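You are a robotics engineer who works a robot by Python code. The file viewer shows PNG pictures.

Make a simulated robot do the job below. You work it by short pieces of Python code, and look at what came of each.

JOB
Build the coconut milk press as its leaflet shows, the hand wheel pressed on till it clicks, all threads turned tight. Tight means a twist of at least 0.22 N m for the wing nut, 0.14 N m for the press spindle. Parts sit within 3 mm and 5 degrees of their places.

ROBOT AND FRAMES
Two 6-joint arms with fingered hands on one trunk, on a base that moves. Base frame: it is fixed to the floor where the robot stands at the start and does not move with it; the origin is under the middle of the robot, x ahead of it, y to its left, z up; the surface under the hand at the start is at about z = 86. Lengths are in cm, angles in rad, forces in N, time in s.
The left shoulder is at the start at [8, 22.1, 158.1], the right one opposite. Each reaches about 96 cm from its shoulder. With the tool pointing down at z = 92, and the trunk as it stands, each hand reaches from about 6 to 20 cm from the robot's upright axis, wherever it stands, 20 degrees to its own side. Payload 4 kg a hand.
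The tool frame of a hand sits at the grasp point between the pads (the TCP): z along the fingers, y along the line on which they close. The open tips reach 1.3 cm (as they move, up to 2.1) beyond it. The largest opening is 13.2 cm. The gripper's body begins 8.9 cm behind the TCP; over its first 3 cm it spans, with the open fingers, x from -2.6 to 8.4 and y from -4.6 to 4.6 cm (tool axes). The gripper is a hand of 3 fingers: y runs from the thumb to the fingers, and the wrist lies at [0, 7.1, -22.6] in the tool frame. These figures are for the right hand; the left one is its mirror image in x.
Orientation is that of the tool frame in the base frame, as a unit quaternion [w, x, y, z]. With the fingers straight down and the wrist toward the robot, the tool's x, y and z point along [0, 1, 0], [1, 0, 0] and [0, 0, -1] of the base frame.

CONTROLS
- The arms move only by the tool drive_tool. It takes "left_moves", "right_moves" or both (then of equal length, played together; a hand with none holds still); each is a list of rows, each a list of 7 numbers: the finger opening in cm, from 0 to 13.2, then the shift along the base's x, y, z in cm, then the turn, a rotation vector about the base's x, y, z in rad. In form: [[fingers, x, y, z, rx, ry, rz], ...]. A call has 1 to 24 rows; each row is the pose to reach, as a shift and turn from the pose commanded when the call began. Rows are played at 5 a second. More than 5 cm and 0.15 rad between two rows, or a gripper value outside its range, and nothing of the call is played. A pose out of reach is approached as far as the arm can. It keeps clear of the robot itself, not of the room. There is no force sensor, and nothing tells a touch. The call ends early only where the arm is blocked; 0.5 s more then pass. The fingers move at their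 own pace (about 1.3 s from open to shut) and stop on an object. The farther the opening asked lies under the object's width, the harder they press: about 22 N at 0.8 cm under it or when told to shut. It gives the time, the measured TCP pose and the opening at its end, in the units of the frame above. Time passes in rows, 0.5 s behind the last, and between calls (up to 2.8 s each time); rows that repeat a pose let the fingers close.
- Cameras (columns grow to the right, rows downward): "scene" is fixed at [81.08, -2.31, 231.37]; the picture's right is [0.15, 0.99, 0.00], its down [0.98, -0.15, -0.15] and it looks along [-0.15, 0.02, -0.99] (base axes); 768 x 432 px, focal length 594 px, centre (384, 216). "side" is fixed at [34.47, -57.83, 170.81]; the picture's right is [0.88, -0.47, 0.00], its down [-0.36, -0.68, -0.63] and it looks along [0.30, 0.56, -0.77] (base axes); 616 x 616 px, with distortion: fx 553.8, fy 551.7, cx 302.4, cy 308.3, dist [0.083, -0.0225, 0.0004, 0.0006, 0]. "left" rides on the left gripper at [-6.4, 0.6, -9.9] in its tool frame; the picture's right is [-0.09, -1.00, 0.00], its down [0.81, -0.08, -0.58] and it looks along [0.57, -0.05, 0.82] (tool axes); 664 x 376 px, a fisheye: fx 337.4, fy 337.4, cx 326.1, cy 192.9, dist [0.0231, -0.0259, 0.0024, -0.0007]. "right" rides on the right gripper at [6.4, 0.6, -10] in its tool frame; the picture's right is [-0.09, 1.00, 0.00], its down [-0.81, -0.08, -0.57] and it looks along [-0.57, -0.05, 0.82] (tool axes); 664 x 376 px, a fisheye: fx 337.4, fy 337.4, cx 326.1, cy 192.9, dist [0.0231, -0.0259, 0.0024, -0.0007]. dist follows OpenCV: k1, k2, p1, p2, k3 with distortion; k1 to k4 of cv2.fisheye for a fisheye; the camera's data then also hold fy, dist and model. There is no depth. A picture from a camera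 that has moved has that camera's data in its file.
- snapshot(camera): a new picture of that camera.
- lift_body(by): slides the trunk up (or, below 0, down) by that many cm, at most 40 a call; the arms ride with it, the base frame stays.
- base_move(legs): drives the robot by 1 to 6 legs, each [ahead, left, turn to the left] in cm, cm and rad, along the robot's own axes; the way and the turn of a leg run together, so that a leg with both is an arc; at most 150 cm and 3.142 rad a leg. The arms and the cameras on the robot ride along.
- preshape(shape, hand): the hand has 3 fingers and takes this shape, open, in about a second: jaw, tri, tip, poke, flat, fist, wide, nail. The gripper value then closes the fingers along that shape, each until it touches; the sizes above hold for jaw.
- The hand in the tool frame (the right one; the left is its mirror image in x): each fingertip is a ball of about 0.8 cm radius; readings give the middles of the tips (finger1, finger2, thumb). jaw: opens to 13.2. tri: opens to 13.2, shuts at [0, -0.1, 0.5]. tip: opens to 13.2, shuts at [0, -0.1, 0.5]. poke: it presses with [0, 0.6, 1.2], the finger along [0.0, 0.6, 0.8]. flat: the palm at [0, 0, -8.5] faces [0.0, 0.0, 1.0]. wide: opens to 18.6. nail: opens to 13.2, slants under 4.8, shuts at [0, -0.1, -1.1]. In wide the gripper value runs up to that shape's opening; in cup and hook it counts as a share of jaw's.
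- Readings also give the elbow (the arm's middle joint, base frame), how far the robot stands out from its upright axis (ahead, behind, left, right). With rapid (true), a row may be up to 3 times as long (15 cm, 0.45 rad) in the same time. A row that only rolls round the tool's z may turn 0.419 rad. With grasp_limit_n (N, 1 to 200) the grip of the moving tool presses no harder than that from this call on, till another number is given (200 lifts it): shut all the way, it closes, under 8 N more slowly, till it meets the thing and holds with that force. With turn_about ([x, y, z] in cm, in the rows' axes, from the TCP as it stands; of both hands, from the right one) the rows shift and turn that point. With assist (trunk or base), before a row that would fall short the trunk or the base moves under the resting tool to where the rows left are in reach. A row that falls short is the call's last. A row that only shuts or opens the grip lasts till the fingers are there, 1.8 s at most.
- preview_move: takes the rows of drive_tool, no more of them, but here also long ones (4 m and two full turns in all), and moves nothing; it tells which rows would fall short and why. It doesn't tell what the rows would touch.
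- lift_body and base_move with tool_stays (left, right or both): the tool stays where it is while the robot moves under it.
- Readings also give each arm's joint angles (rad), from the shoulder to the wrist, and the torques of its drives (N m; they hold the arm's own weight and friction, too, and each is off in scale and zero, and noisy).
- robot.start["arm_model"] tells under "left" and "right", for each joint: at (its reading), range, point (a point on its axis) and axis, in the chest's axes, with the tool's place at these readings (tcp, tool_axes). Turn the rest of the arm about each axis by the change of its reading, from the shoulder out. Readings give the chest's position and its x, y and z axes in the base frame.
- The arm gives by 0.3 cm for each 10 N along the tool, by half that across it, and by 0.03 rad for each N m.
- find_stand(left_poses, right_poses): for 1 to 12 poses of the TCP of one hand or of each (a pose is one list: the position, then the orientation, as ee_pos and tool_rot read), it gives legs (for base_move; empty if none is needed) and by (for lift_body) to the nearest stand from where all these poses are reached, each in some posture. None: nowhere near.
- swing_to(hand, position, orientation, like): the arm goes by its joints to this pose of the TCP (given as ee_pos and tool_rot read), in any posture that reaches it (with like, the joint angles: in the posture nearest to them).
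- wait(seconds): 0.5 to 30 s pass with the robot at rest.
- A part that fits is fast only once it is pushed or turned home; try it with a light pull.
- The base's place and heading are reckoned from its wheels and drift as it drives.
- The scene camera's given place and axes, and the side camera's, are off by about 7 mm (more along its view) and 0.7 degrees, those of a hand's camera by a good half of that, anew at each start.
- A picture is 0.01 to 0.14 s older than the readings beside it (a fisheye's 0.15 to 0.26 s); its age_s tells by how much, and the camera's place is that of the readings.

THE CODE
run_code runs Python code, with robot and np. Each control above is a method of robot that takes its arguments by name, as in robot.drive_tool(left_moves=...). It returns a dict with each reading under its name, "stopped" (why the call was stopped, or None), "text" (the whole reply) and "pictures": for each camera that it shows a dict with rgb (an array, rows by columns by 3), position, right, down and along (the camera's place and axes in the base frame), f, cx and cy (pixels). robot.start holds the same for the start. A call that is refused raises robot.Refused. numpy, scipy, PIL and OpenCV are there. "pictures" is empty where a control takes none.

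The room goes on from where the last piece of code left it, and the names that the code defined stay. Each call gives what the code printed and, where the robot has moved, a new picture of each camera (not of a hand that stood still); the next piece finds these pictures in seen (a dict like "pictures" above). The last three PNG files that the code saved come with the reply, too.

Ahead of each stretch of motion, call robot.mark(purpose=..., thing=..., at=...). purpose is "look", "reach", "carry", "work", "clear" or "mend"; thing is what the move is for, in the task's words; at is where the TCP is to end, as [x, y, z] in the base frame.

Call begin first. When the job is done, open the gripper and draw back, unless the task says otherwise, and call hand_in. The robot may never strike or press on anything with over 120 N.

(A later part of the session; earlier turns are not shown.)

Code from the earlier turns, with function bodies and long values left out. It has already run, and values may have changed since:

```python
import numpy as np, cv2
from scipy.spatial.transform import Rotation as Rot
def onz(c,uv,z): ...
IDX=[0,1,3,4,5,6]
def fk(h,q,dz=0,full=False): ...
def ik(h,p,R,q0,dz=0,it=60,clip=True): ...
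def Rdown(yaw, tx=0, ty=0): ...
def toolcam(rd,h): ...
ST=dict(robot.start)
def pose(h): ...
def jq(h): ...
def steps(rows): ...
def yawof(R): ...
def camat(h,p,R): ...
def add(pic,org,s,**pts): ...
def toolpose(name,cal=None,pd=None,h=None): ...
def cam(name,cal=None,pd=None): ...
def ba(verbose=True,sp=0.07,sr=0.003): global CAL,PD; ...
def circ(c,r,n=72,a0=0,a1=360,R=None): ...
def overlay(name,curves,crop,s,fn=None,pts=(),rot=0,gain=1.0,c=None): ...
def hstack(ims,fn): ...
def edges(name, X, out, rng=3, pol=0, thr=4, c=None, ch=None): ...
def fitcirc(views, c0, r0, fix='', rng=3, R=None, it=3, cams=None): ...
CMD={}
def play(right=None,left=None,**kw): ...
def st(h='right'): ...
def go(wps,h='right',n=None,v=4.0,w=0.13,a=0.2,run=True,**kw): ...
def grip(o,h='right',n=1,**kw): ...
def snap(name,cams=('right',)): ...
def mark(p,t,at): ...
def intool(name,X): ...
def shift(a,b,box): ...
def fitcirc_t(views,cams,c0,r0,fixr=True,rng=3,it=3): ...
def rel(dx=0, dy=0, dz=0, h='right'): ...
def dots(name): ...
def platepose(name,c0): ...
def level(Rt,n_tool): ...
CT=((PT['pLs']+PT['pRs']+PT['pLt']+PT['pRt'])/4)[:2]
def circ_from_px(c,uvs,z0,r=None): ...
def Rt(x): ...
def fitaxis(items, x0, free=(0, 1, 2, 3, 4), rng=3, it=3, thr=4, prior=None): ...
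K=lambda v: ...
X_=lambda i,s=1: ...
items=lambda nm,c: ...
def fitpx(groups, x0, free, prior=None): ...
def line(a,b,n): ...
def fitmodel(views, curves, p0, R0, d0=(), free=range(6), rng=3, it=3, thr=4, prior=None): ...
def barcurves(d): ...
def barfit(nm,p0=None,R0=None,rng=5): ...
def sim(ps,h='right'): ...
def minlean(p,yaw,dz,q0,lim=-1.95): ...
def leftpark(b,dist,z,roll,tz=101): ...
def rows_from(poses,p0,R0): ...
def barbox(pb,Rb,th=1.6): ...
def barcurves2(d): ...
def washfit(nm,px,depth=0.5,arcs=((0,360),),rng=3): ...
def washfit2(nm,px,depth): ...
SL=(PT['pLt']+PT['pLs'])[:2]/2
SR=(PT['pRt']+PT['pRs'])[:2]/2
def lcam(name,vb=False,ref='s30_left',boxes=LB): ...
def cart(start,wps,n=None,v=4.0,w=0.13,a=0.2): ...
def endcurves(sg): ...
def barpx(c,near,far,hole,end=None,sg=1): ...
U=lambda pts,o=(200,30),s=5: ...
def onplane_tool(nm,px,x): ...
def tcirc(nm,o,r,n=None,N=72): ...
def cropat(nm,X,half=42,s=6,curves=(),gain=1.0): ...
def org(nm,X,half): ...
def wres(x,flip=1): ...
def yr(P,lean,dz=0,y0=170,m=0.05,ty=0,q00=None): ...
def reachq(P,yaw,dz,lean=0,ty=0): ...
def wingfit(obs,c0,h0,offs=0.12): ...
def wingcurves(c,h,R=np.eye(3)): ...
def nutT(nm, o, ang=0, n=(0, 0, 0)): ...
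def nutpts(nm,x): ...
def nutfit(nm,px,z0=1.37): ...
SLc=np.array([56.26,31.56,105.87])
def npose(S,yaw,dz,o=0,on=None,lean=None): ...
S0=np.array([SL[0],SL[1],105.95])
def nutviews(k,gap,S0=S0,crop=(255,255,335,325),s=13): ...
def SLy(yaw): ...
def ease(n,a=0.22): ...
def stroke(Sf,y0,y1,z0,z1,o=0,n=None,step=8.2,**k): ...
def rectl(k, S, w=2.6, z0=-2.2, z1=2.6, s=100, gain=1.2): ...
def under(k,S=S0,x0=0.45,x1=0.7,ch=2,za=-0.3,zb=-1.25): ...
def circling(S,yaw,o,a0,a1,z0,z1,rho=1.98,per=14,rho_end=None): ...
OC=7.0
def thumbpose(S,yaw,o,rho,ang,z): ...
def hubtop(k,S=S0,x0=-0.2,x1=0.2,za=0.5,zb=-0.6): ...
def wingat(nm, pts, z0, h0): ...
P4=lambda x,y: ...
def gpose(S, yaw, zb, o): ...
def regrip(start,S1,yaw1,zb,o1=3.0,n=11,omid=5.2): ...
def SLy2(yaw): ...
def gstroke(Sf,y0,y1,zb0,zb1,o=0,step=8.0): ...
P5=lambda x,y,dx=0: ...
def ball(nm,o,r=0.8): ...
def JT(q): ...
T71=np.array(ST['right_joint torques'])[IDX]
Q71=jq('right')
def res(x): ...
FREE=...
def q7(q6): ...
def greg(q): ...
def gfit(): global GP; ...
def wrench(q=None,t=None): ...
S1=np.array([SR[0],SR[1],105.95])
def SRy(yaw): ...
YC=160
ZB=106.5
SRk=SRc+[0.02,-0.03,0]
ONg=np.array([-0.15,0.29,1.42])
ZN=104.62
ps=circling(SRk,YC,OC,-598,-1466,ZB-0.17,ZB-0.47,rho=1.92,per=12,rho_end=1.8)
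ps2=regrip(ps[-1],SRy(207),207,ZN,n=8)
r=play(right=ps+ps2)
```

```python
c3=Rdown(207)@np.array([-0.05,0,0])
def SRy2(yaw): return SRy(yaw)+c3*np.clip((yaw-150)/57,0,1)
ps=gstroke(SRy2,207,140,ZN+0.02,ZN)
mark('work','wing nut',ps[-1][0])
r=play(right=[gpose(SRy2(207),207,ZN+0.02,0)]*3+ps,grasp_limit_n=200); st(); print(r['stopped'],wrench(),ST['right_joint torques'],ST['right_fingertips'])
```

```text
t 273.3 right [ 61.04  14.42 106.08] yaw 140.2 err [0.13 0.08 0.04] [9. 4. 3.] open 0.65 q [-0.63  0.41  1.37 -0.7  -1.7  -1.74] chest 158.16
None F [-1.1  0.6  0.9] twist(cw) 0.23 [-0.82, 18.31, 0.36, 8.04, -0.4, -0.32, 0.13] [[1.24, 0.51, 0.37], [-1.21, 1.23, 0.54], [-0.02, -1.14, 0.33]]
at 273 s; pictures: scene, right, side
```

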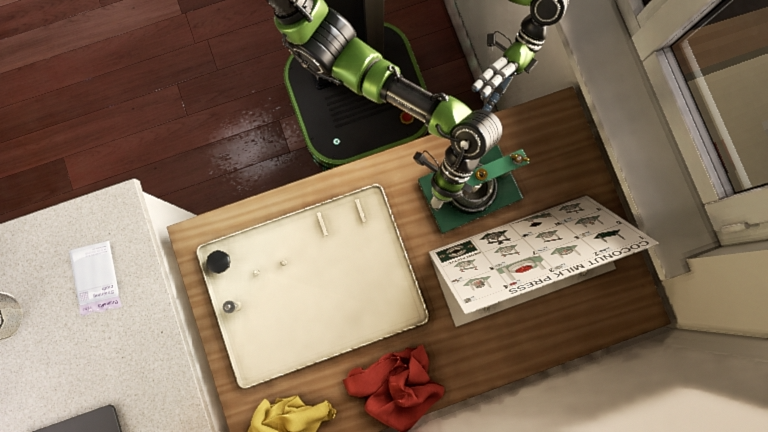

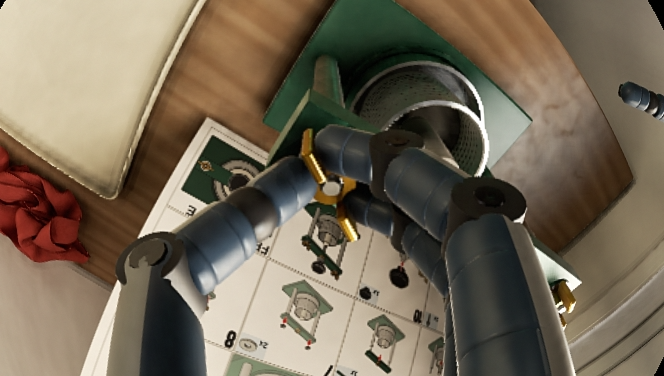

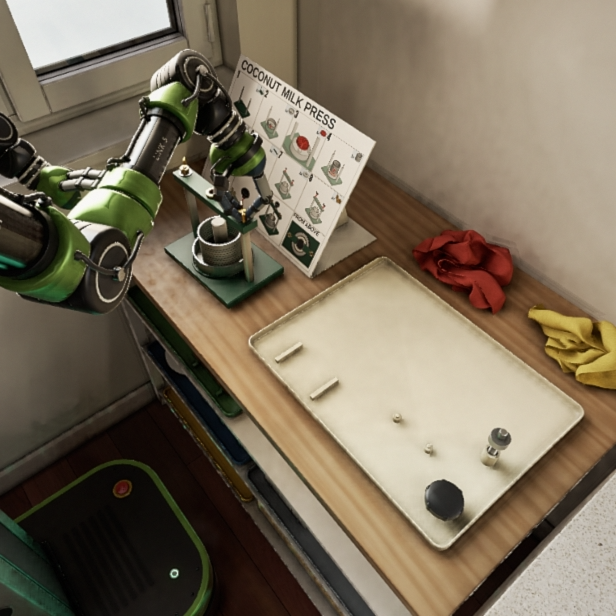

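```python
snap('s82',['right','left'])
hstack([overlay(k+'_right',nutT(k+'_right',ONg+[-0.08,0,-0.08],19)[:1],(250,105,410,265),5,gain=1.4) for k in ['s70','s82']],'b.png')
```

```text
at 273 s; pictures: b.png
```

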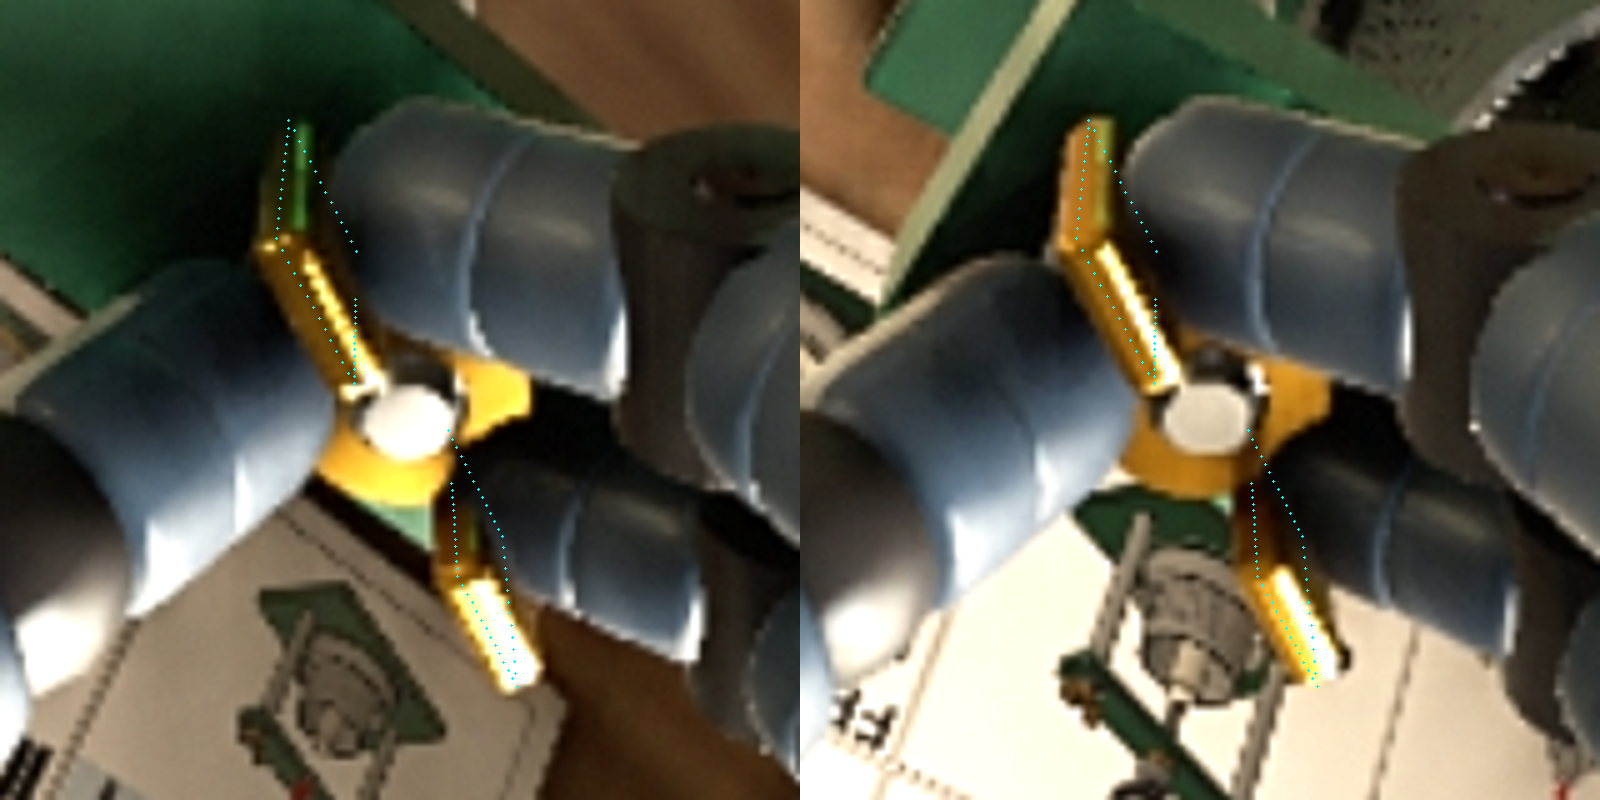

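```python
ps=gstroke(SRy2,140,112,ZN,ZN); print(sim(ps)[-1].round(2))
r=play(right=ps); st(); print(r['stopped'],wrench(),ST['right_joint torques'],ST['right_fingertips'])
TA=np.array(ST['right_joint torques'])[IDX]; QA=jq('right')
```

```text
[-0.62  0.51  1.21 -0.68 -1.96 -1.33  0.  ]
t 274.8 right [ 60.54  14.11 106.22] yaw 112.1 err [-0.21 -0.2   0.18] [ 4. -1.  3.] open 0.69 q [-0.62  0.51  1.22 -0.68 -1.96 -1.33] chest 158.17
None F [ 4.8  3.7 -2.3] twist(cw) 0.23 [-0.07, 20.82, 0.44, 8.44, -0.57, 0.95, 0.72] [[1.19, 0.18, 0.28], [-1.24, 1.49, 0.59], [-0.02, -0.83, 0.19]]
at 275 s; pictures: scene, right, side
```

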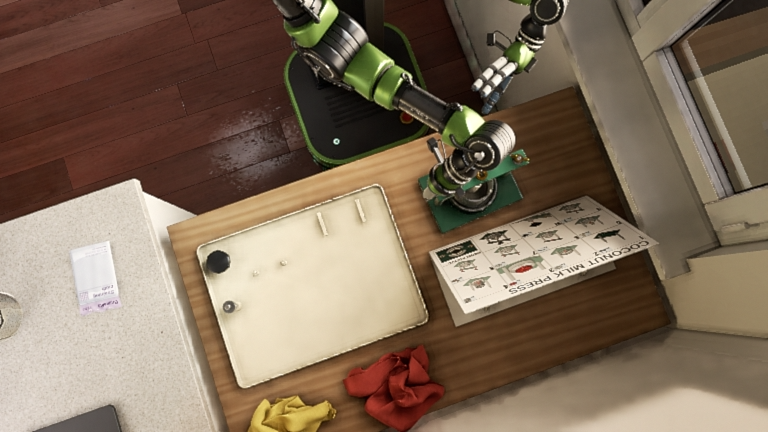

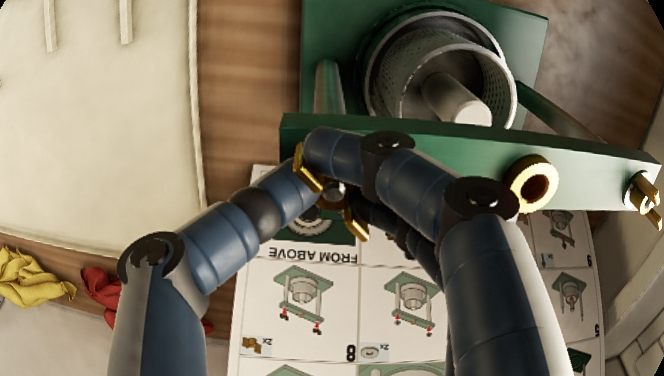

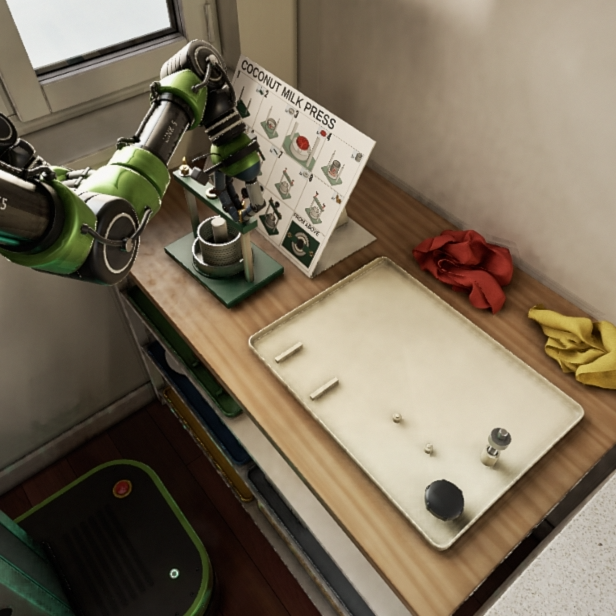

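```python
snap('s83',['right','left'])
hstack([overlay(k+'_right',nutT(k+'_right',(-0.45,0.36,1.3),35)[:1],(250,105,410,265),5,gain=1.5) for k in ['s71','s83']],'b.png')
```

```text
at 275 s; pictures: b.png
```

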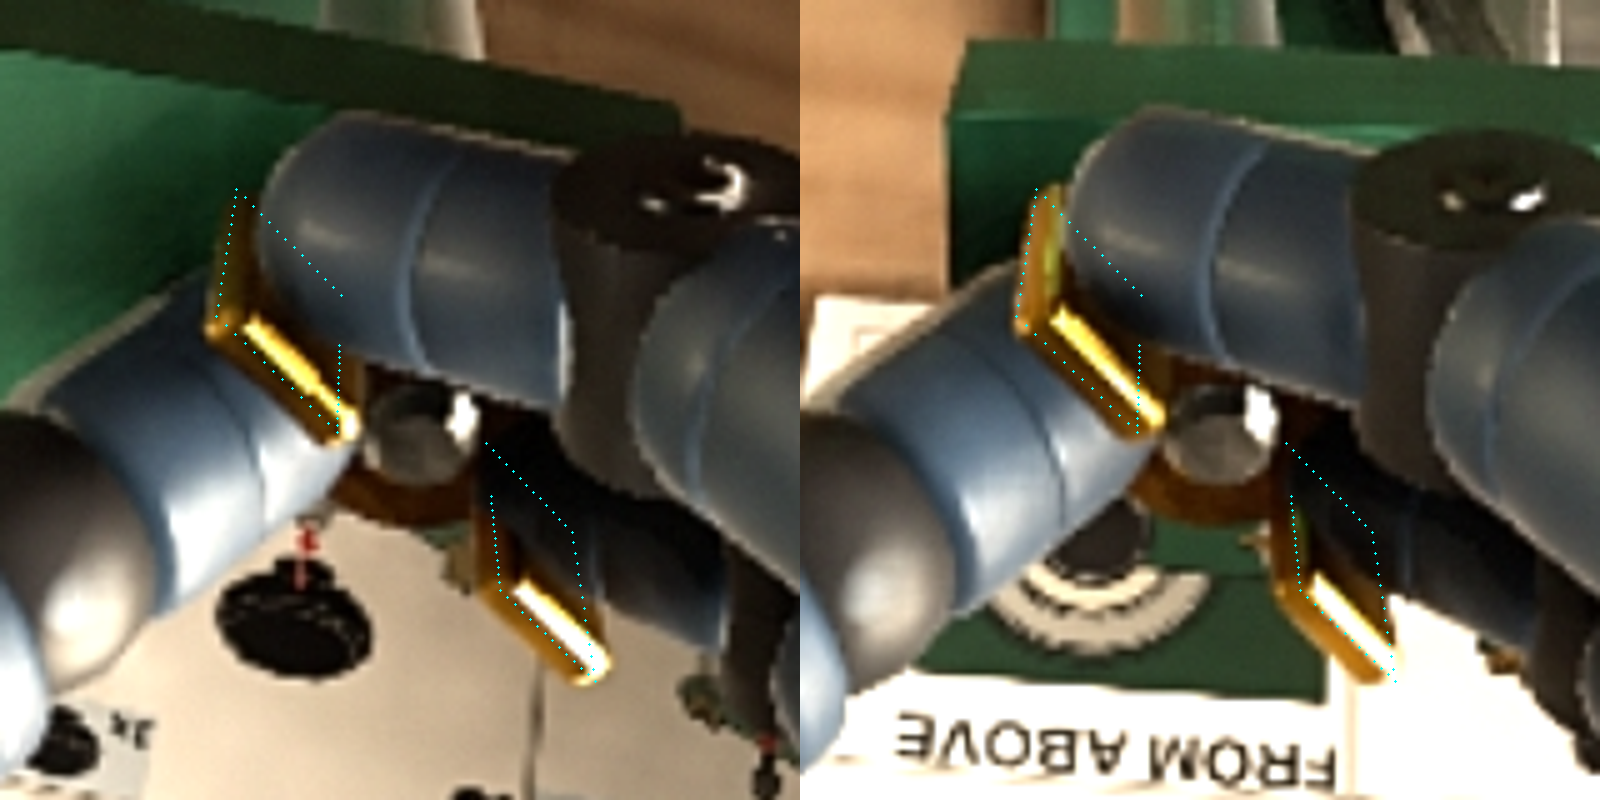

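```python
def more(y1,ty,n=4,piv=np.array([-0.3,0.3,0.45]),dz=0.05,shift=(0,0)):
    p0,R0,_=CMD['right']; y0=yawof(R0)%360; C=p0+R0@piv; out=[]
    e=Rot.from_matrix(Rdown(y0).T@R0).as_euler('XYZ',degrees=True)
    for f in ease(n):
        R=Rdown(y0+(y1-y0)*f,0,e[1]+(ty-e[1])*f); out.append((C+np.array([shift[0],shift[1],dz])*f-R@piv,R,0))
    return out
for ty in (-4,-7,-10):
    ps=more(98,ty); print(ty,sim(ps).round(2)[[1,-1]])
```

```text
-4 [[-0.63  0.52  1.19 -0.66 -2.01 -1.2   0.01]
 [-0.63  0.53  1.18 -0.64 -2.01 -1.07  1.83]]
-7 [[-0.63  0.51  1.21 -0.67 -2.   -1.19  0.  ]
 [-0.64  0.5   1.23 -0.67 -2.01 -1.05  1.26]]
-10 [[-0.64  0.49  1.24 -0.68 -1.99 -1.18  0.  ]
 [-0.66  0.47  1.27 -0.69 -2.01 -1.02  0.63]]
at 275 s; pictures: none, as the robot has not moved
```

```python
p0,R0,_=CMD['right']; piv=np.array([-0.3,0.3,0.45]); C=p0+R0@piv; pm,_=pose('right'); pf,_=fk('right',jq('right'))
for y1 in (102,98):
    print('yaw',y1)
    for tx in (8,0,-8,-14):
        row=[]
        for ty in (0,-6,-10,-14,-18):
            R=Rdown(y1,tx,ty); q,e=ik('right',C-R@piv-(pm-pf),R,jq('right'),clip=False); row.append(round(float(q[5]),2))
        print(tx,row)
for back in (0,3,6,9):
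    d=np.array([np.cos(np.radians(11)),np.sin(np.radians(11)),0])*back
    print(back,yr(np.array([*SR[:2],106.1])+d,0,0,m=0.02),[yr(np.array([*CT[:2],z])+d,0,0,m=0.02) for z in (106.3,108)],[yr(np.array([*SL[:2],106.1])+d,0,dz,m=0.02) for dz in (0,-4,-8,-12)])
```

```text
yaw 102
8 [-2.06, -2.04, -2.02, -1.99, -1.97]
0 [-2.04, -2.01, -1.99, -1.96, -1.93]
-8 [-2.01, -1.97, -1.95, -1.92, -1.89]
-14 [-1.98, -1.94, -1.91, -1.88, -1.85]
yaw 98
8 [-2.09, -2.07, -2.06, -2.03, -2.01]
0 [-2.07, -2.04, -2.02, -2.0, -1.97]
-8 [-2.04, -2.01, -1.98, -1.95, -1.92]
-14 [-2.0, -1.97, -1.94, -1.91, -1.88]
0 [107, 212] [[101, 218], [110, 218]] [[131, 227], [116, 224], [104, 224], [125, 224]]
3 [98, 209] [[95, 218], [86, 218]] [[149, 224], [134, 224], [122, 224], [113, 224]]
6 [71, 209] [[119, 215], [113, 215]] [[167, 224], [152, 221], [140, 221], [131, 221]]
9 [101, 206] [[140, 215], [134, 215]] [[170, 170], [170, 221], [158, 221], [149, 221]]
at 275 s; pictures: none, as the robot has not moved
```

```python
ps=[]
for f in ease(4):
    R=Rdown(112-14*f,-8*f,-11*f); ps.append((C+np.array([0,0,0.12*f])-R@piv,R,0))
print(sim(ps).round(2),steps(rows_from(ps,p0,R0)))
mark('work','wing nut',ps[-1][0])
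r=play(right=ps); st(); print(r['stopped'],wrench(),ST['right_joint torques'],ST['right_fingertips'])
TB=np.array(ST['right_joint torques'])[IDX]; QB=jq('right')
```

```text
[[-0.62  0.5   1.24 -0.66 -1.97 -1.27  0.  ]
 [-0.61  0.46  1.3  -0.63 -1.97 -1.18  0.  ]
 [-0.61  0.43  1.35 -0.6  -1.98 -1.08  0.  ]
 [-0.61  0.4   1.39 -0.58 -1.98 -1.01  0.  ]] (np.float64(0.05), np.float64(0.103))
t 276.2 right [ 60.38  14.11 105.88] yaw 98.5 err [-0.21 -0.2  -0.17] [-3.  8.  9.] open 0.67 q [-0.61  0.39  1.4  -0.59 -1.98 -1.02] chest 158.17
None F [7.6 5.6 0.2] twist(cw) 0.53 [0.14, 20.88, -0.17, 9.83, -0.82, 1.3, 1.03] [[1.19, 0.18, 0.28], [-1.24, 1.59, 0.58], [0.01, -0.75, 0.18]]
at 276 s; pictures: scene, right, side
```

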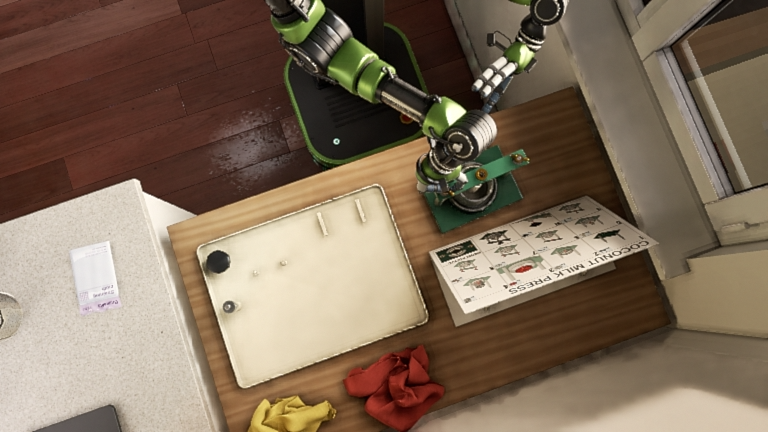

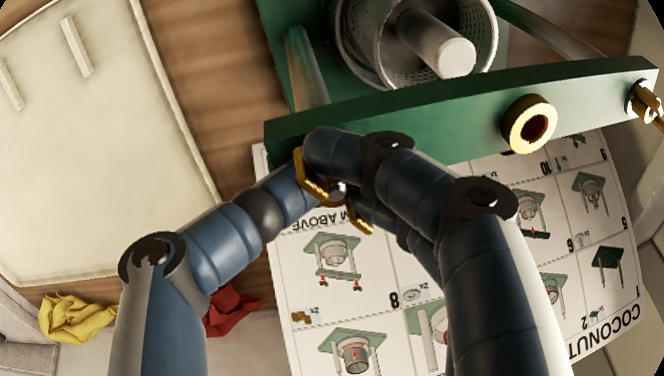

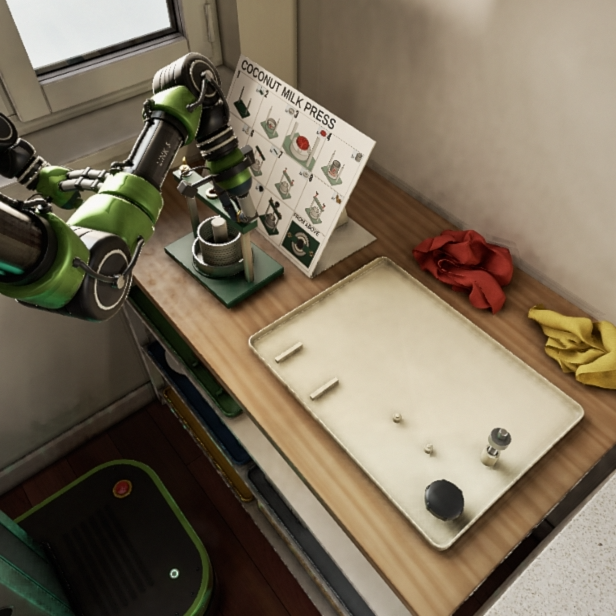

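```python
snap('s84',['right','left'])
def nutW(nm,S,h):  # the nut upright in the base frame, placed by the tool's reading
    return wingcurves(S,h)
p,R=toolpose('s84_right'); Sx=onz(cam('s84_right'),P5(420,428),104.63+1.1); Sx[2]=104.63
hstack([overlay('s83_right',nutT('s83_right',(-0.45,0.36,1.3),33)[:1],(250,105,410,265),5,gain=1.5),overlay('s84_right',wingcurves(Sx,230)[:1],(250,105,410,265),5,gain=1.5)],'b.png')
hstack([rectl(k,S1,gain=1.0,s=130)[0] for k in ['s83','s84']],'a.png')
```

```text
at 276 s; pictures: b.png, a.png
```

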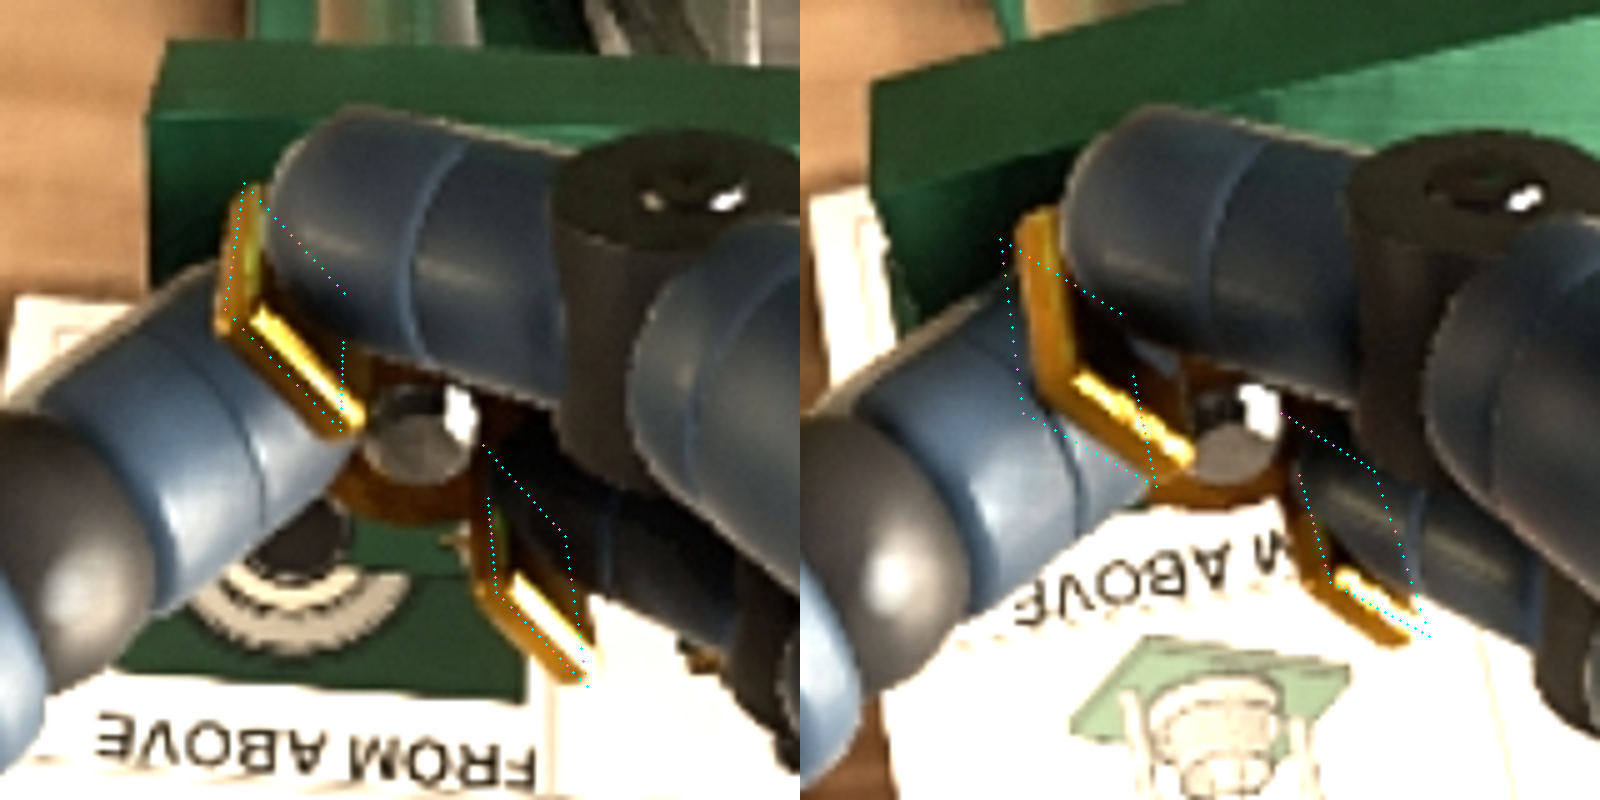

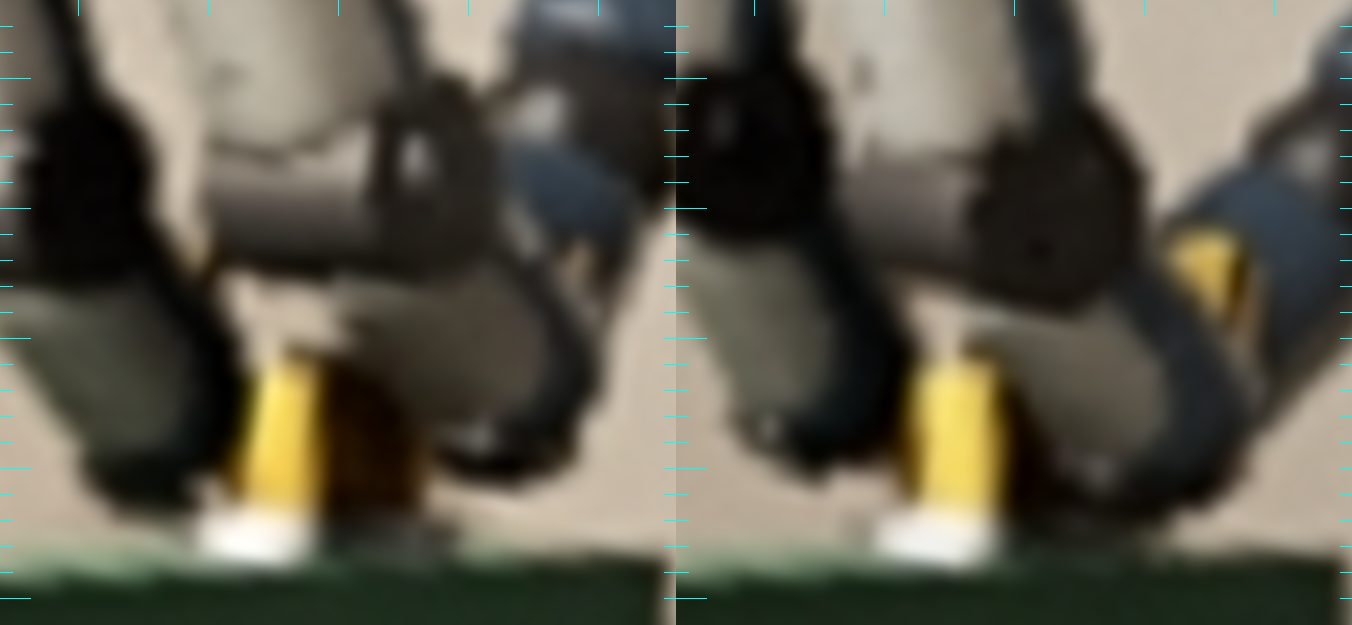

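```python
L=[(1,'C',1037,212),(1,'B',1055,385),(1,'A',1180,460),(-1,'A',1325,587),(-1,'B',1403,630),(0,'H',1235,425)]
wingat('s84_right',[(s,k,P5(x,y,800)) for s,k,x,y in L],104.63,228)
L=[(1,'C',245,187),(1,'B',233,322),(1,'A',348,425),(-1,'A',497,592),(-1,'B',580,675),(0,'H',420,428)]
wingat('s83_right',[(s,k,P5(x,y,0)) for s,k,x,y in L],104.63,235)
mark('clear','wing nut',CMD['right'][0]+[0,0,4])
grip(4.2)
TC=np.array(ST['right_joint torques'])[IDX]; print(TB-TC,wrench()); FREE.append((list(jq('right')[IDX]),list(TC)))
J=JT(QB); sig=np.array([1.0,1.2,0.6,0.12,0.12,0.08]); A=np.vstack([J/sig[:,None],np.diag([0,0,0,1/0.12,1/0.12,0])]); b=np.r_[(TB-TC)/sig,np.zeros(6)]
print('wrench',np.linalg.lstsq(A,b,rcond=None)[0].round(2)); print(gfit())
print(wrench(QA[IDX],TA),wrench(QB[IDX],TB),wrench(Q71[IDX],T71))
```

```text
s84_right centre [ 60.9    14.647 104.581] heading 223.2 rms 1.17 tool [-0.338  0.273  1.435]
s83_right centre [ 60.912  14.65  104.795] heading 235.1 rms 0.74 tool [-0.544  0.355  1.428]
t 277.7 right [ 60.65  14.32 106.15] yaw 98.1 err [0.06 0.01 0.1 ] [ 6. -1.  1.] open 4.27 q [-0.61  0.39  1.41 -0.58 -1.98 -1.01] chest 158.12
tips [[1.24, 2.88, 0.49], [-1.18, 2.81, 0.52], [-0.02, -3.05, 0.41]]
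[ 0.83  3.63  2.61 -0.28  1.43  1.03] F [ 2.   1.  -1.2] twist(cw) 0.04
wrench [ 5.56  4.68  1.97  0.02 -0.01 -0.49]
[0.39 0.22 0.39 0.04 0.08 0.05]
F [ 4.7  3.7 -2.4] twist(cw) 0.23 F [6.2 4.5 0.4] twist(cw) 0.44 F [ 4.1  3.  -1.8] twist(cw) 0.39
at 278 s; pictures: scene, right, side
```

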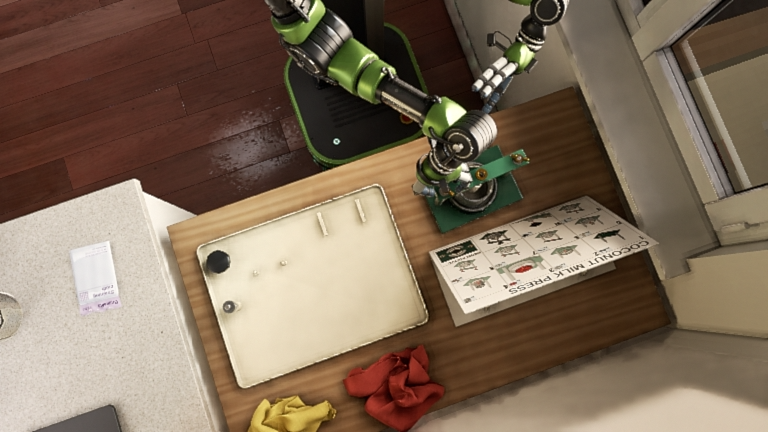

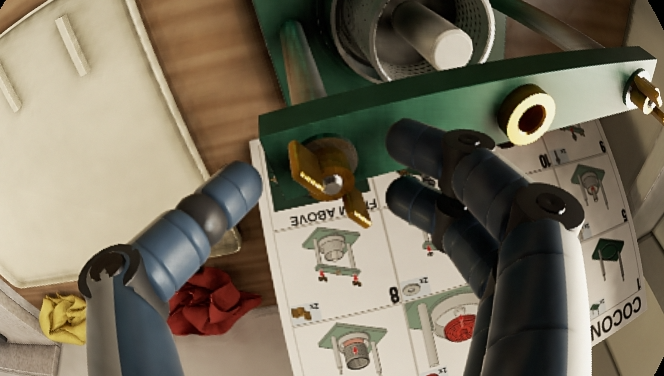

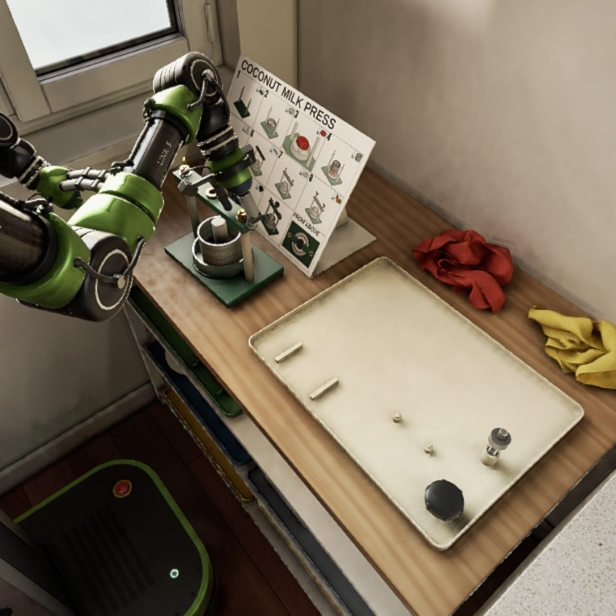

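```python
CL=np.array([56.30,31.58,104.62+0.97+0.08])
for tx,ty in [(0,-8),(0,-11),(-4,-8),(-6,-6),(-8,-5),(-8,-11),(-12,0)]:
    q=jq('right'); out=[]
    q,e=ik('right',CL-Rdown(140,tx,ty)@piv+[0.1,0.1,0.1],Rdown(140,tx,ty),q)
    for y in (135,120,110,103):
        R=Rdown(y,tx,ty); q,e=ik('right',CL-R@piv+[0.1,0.1,0.1],R,q); out.append((round(float(q[3]),2),round(float(q[5]),2),round(float(e),2)))
    print(tx,ty,out)
print(C)
```

```text
0 -8 [(0.85, -1.64, 0.0), (0.66, -1.74, 0.0), (0.47, -1.77, 0.0), (0.21, -1.72, 0.17)]
0 -11 [(0.92, -1.63, 0.0), (0.75, -1.75, 0.0), (0.59, -1.79, 0.0), (0.43, -1.79, 0.0)]
-4 -8 [(0.89, -1.63, 0.0), (0.76, -1.74, 0.0), (0.65, -1.79, 0.01), (0.55, -1.82, 0.01)]
-6 -6 [(0.86, -1.63, 0.0), (0.75, -1.74, 0.01), (0.65, -1.79, 0.0), (0.57, -1.82, 0.0)]
-8 -5 [(0.85, -1.63, 0.0), (0.76, -1.74, 0.01), (0.68, -1.79, 0.0), (0.62, -1.82, 0.0)]
-8 -11 [(1.0, -1.61, 0.0), (0.91, -1.73, 0.01), (0.84, -1.8, 0.0), (0.78, -1.84, 0.0)]
-12 0 [(0.72, -1.62, 0.0), (0.67, -1.71, 0.0), (0.63, -1.77, 0.0), (0.6, -1.8, 0.0)]
[ 60.915  14.705 105.59 ]
at 278 s; pictures: none, as the robot has not moved
```

```python
piv=np.array([-0.15,0.29,0.45]); CL=np.array([SLc[0]+0.02,SLc[1]+0.02,105.68])
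def lp(yaw,o,dz=0): R=Rdown(yaw,-6,-7); return (CL+[0,0,dz]-R@piv,R,o)
p0=CMD['right'][0].copy()
wps=[(p0+[0,0,2.8],Rdown(110,-8,-10),4.2),(np.array([58.6,23,109.8]),Rdown(126,-7,-8),4.2),lp(135,4.0,3.0),lp(135,3.8)+(0.5,)]
ps=go(wps,run=False,v=3); print(len(ps)); print(sim(ps).round(2)[:,[2,4,6]].T); print(np.array([x[0] for x in ps]).round(1).T)
```

```text
12
[[ 1.43  1.48  1.5   1.47  1.39  1.3   1.19  1.07  1.    0.97  0.93  0.91]
 [-1.98 -1.97 -1.94 -1.91 -1.88 -1.85 -1.81 -1.76 -1.72 -1.7  -1.66 -1.65]
 [ 0.    0.    0.    0.    0.    0.    0.    0.    0.    0.    0.    0.  ]]
[[ 60.6  60.6  60.5  60.1  59.3  58.5  57.6  56.8  56.4  56.4  56.4  56.4]
 [ 14.3  14.3  14.5  16.7  20.2  23.3  26.7  29.8  31.2  31.2  31.2  31.2]
 [106.8 108.2 109.  109.5 109.7 109.8 109.7 109.4 109.1 108.  106.7 106.1]]
at 278 s; pictures: none, as the robot has not moved
```

```python
mark('reach','wing nut',ps[-1][0])
r=go(wps,v=3); FREE.append((list(jq('right')[IDX]),list(np.array(ST['right_joint torques'])[IDX]))); print(wrench())
```

```text
t 280.5 right [ 56.28  31.18 106.33] yaw 134.5 err [-0.09 -0.02  0.25] [ 9.  7. -8.] open 3.84 q [-0.84  0.69  0.93 -0.6  -1.65 -1.31] chest 158.09
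F [-0.2  0.6 -2.8] twist(cw) 0.05
at 280 s; pictures: scene, right, side
```

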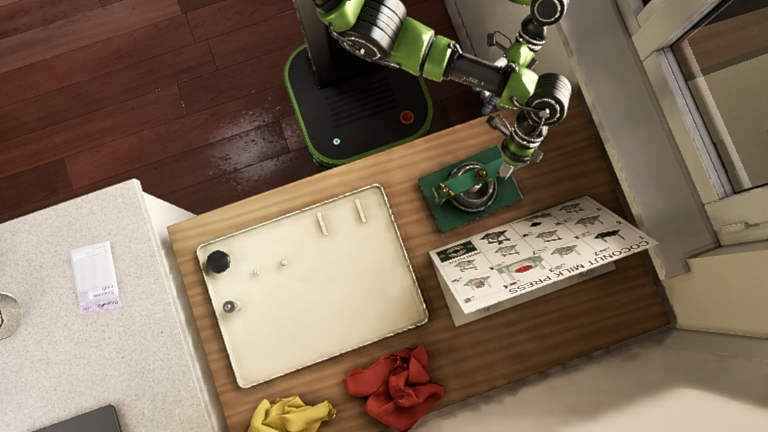

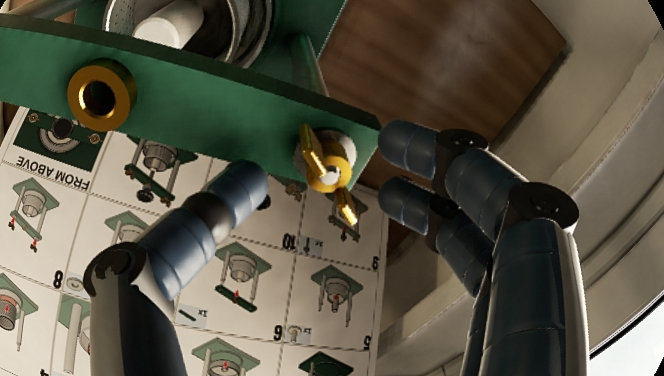

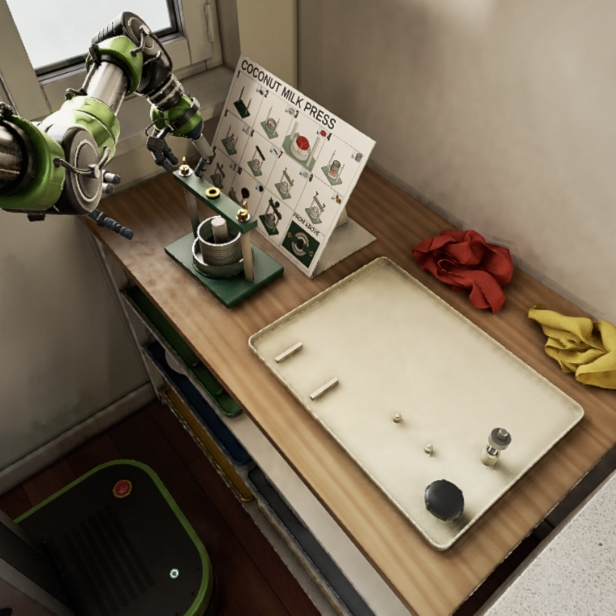

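```python
snap('s85',['right','left'])
p,R=toolpose('s85_right'); Sx=p+R@piv-[0,0,1.05]
overlay('s85_right',wingcurves(Sx,245.5),(250,105,410,265),6,'b.png',gain=1.4)
hstack([rectl(k,S0,gain=1.0,s=120,w=3.5)[0] for k in ['s85']],'a.png')
```

```text
Traceback (most recent call last):
  File "code196", line 3, in <module>
    overlay('s85_right',wingcurves(Sx,245.5),(250,105,410,265),6,'b.png',gain=1.4)
    ~~~~~~~^^^^^^^^^^^^^^^^^^^^^^^^^^^^^^^^^^^^^^^^^^^^^^^^^^^^^^^^^^^^^^^^^^^^^^^
  File "code20", line 12, in overlay
    c=c or cam(name); im=Image.fromarray(np.clip(PICS[name]['rgb'].astype(float)*gain,0,255).astype(np.uint8)).crop(crop)
           ~~~^^^^^^
  File "code19", line 29, in cam
    p,R=toolpose(name,cal,pd); pos=p+R@(TC[k][0]+d[:3]); Rc=R@TC[k][1]@Rot.from_rotvec(d[3:]).as_matrix()
                                        ~~^^^
IndexError: only integers, slices (`:`), ellipsis (`...`), numpy.newaxis (`None`) and integer or boolean arrays are valid indices
at 280 s; pictures: none, as the robot has not moved
```

```python
import linecache
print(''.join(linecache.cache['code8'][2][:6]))
TC={h:toolcam(robot.start,h) for h in ('left','right')}; print(TC)
p,R=toolpose('s85_right'); Sx=p+R@piv-[0,0,1.05]
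overlay('s85_right',wingcurves(Sx,245.5),(250,105,410,265),6,'b.png',gain=1.4)
hstack([rectl(k,S0,gain=1.0,s=120,w=3.5)[0] for k in ['s85']],'a.png')
overlay('s74_right',nutT('s74_right',(-0.12,0.22,1.37)),(250,105,410,265),6,'c.png',gain=1.2)
```

```text
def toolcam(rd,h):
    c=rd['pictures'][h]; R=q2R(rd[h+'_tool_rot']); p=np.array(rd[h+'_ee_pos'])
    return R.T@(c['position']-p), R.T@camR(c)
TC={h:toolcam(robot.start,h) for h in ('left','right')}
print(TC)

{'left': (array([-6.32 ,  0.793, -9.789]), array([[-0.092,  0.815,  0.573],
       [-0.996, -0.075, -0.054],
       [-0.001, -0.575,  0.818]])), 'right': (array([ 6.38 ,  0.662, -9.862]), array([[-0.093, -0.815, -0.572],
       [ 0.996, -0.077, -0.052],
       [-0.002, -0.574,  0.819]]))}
at 280 s; pictures: b.png, a.png, c.png
```

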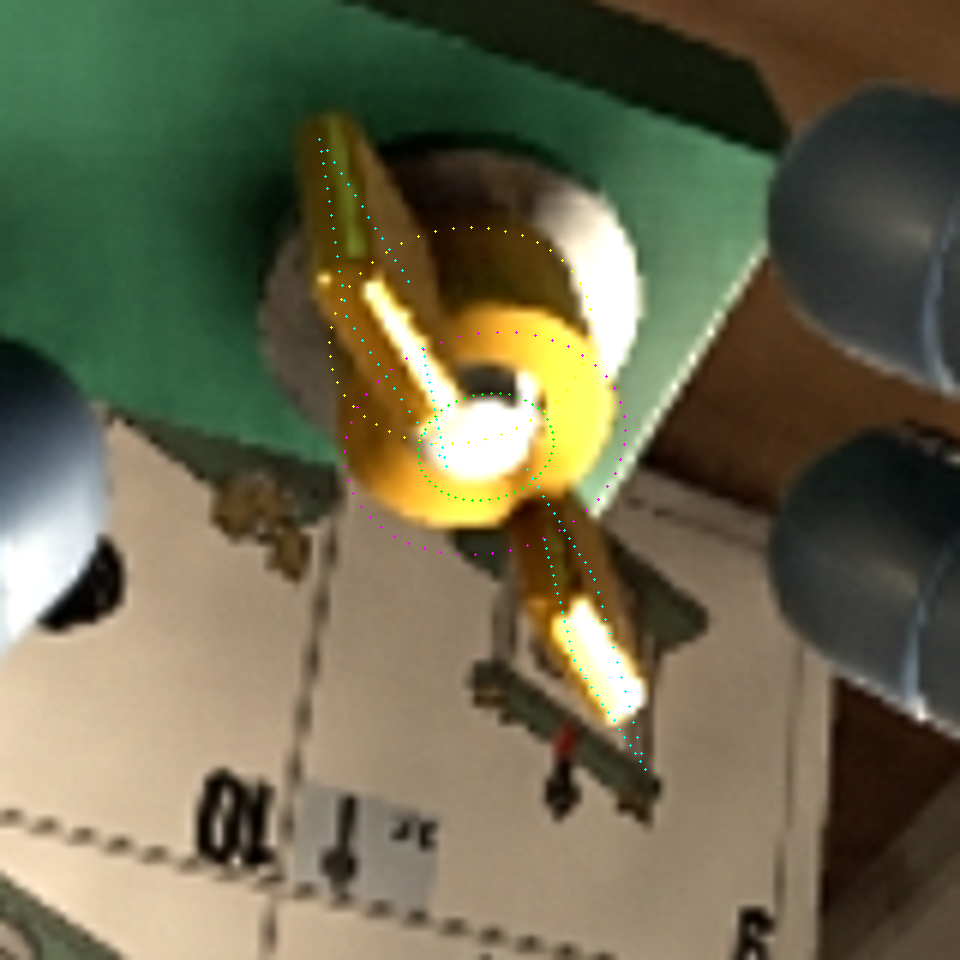

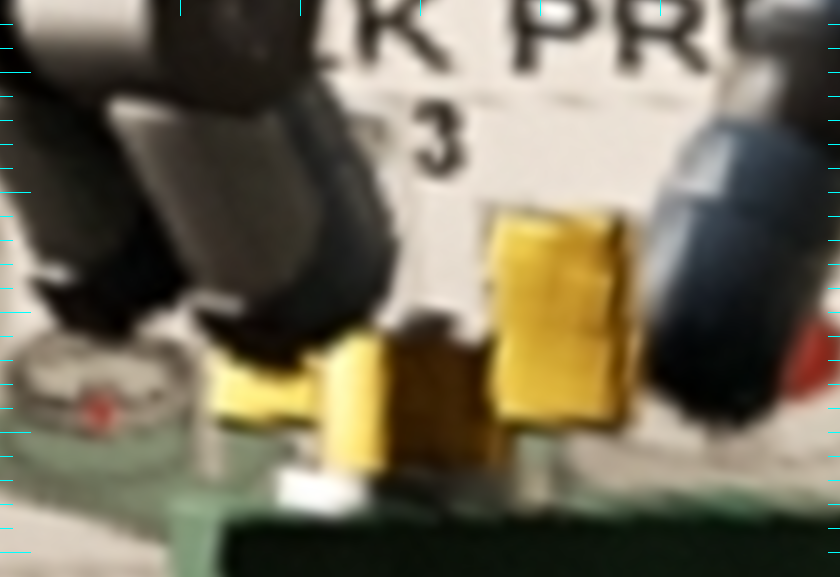

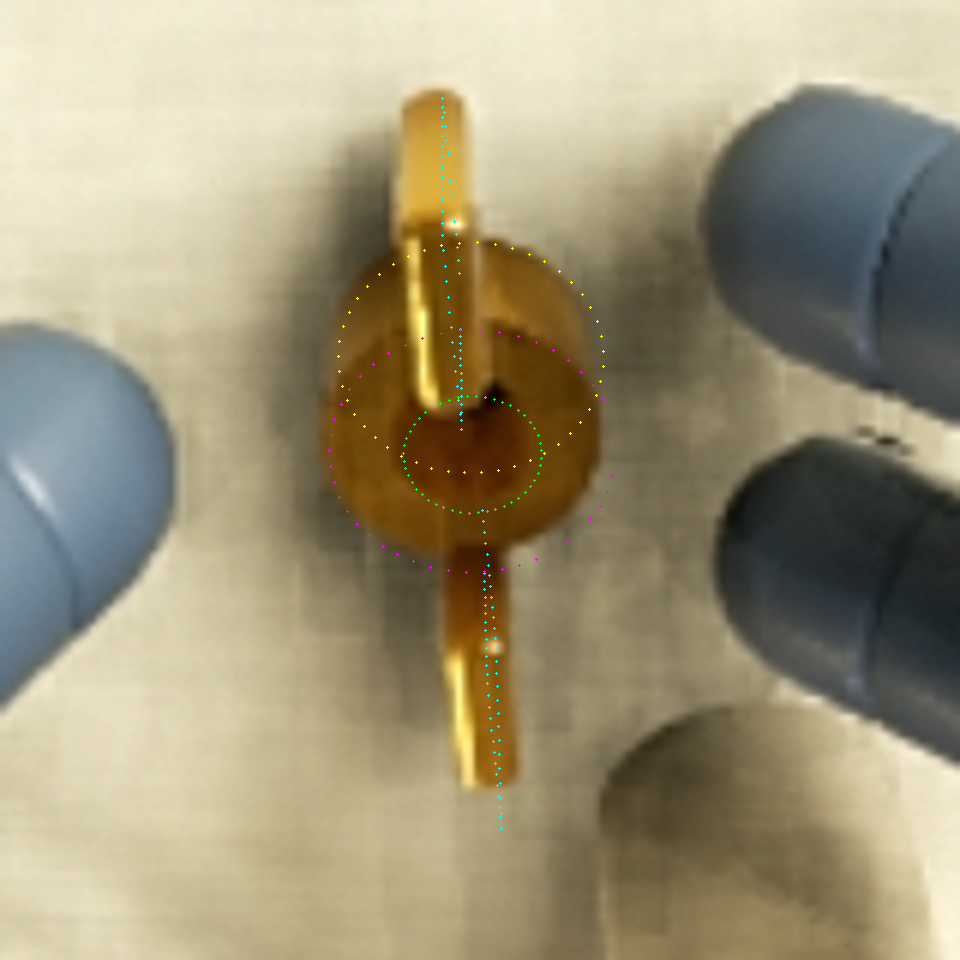

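```python
CL=CL+[0,0,-0.3]+Rdown(135)@np.array([0,-0.04,0])
ps=[lp(135,3.0)]+[lp(135,0)]*3+[lp(135-30*f,0) for f in ease(6)]
print(sim(ps)[-1].round(2))
mark('work','wing nut',ps[-1][0])
r=play(right=ps,grasp_limit_n=200); st(); print(r['stopped'],wrench(),ST['right_joint torques'],ST['right_fingertips'])
TqB=np.array(ST['right_joint torques'])[IDX]; QB=jq('right')
```

```text
[-0.84  0.83  0.65 -0.5  -1.82 -0.79  0.  ]
t 283.4 right [ 56.03  31.24 105.81] yaw 105.7 err [-0.17  0.06  0.03] [ 5.  3. 13.] open 1.31 q [-0.84  0.82  0.68 -0.5  -1.83 -0.81] chest 158.21
None F [ 5.3  1.8 -2.5] twist(cw) 0.46 [1.68, 24.37, 0.09, 7.73, -1.18, 0.4, 0.89] [[1.2, 0.06, 0.02], [-1.18, 1.72, 0.5], [-0.07, -0.85, 0.09]]
at 283 s; pictures: scene, right, side
```

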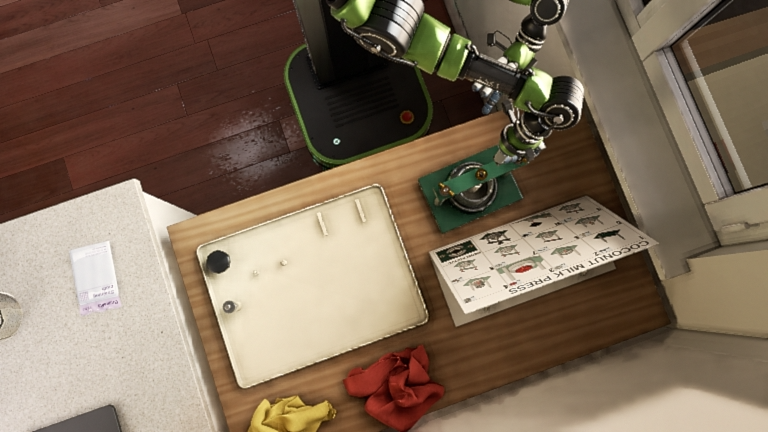

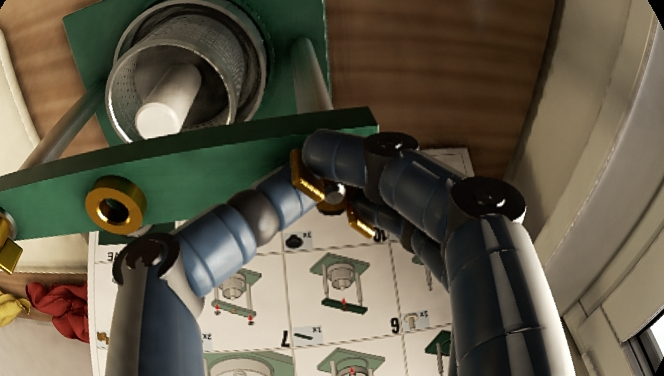

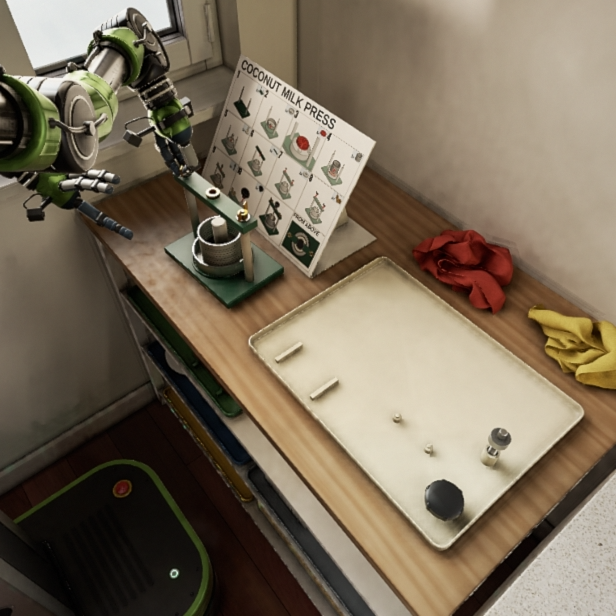

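```python
snap('s86',['right','left'])
Sx=onz(cam('s86_right'),P5(430,425),104.63+1.1); Sx[2]=104.63
overlay('s86_right',wingcurves(Sx,232)[:1],(250,105,410,265),5,'b.png',gain=1.6)
hstack([rectl(k,S0,gain=1.0,s=120,w=3.5)[0] for k in ['s86']],'a.png')
```

```text
at 283 s; pictures: b.png, a.png
```

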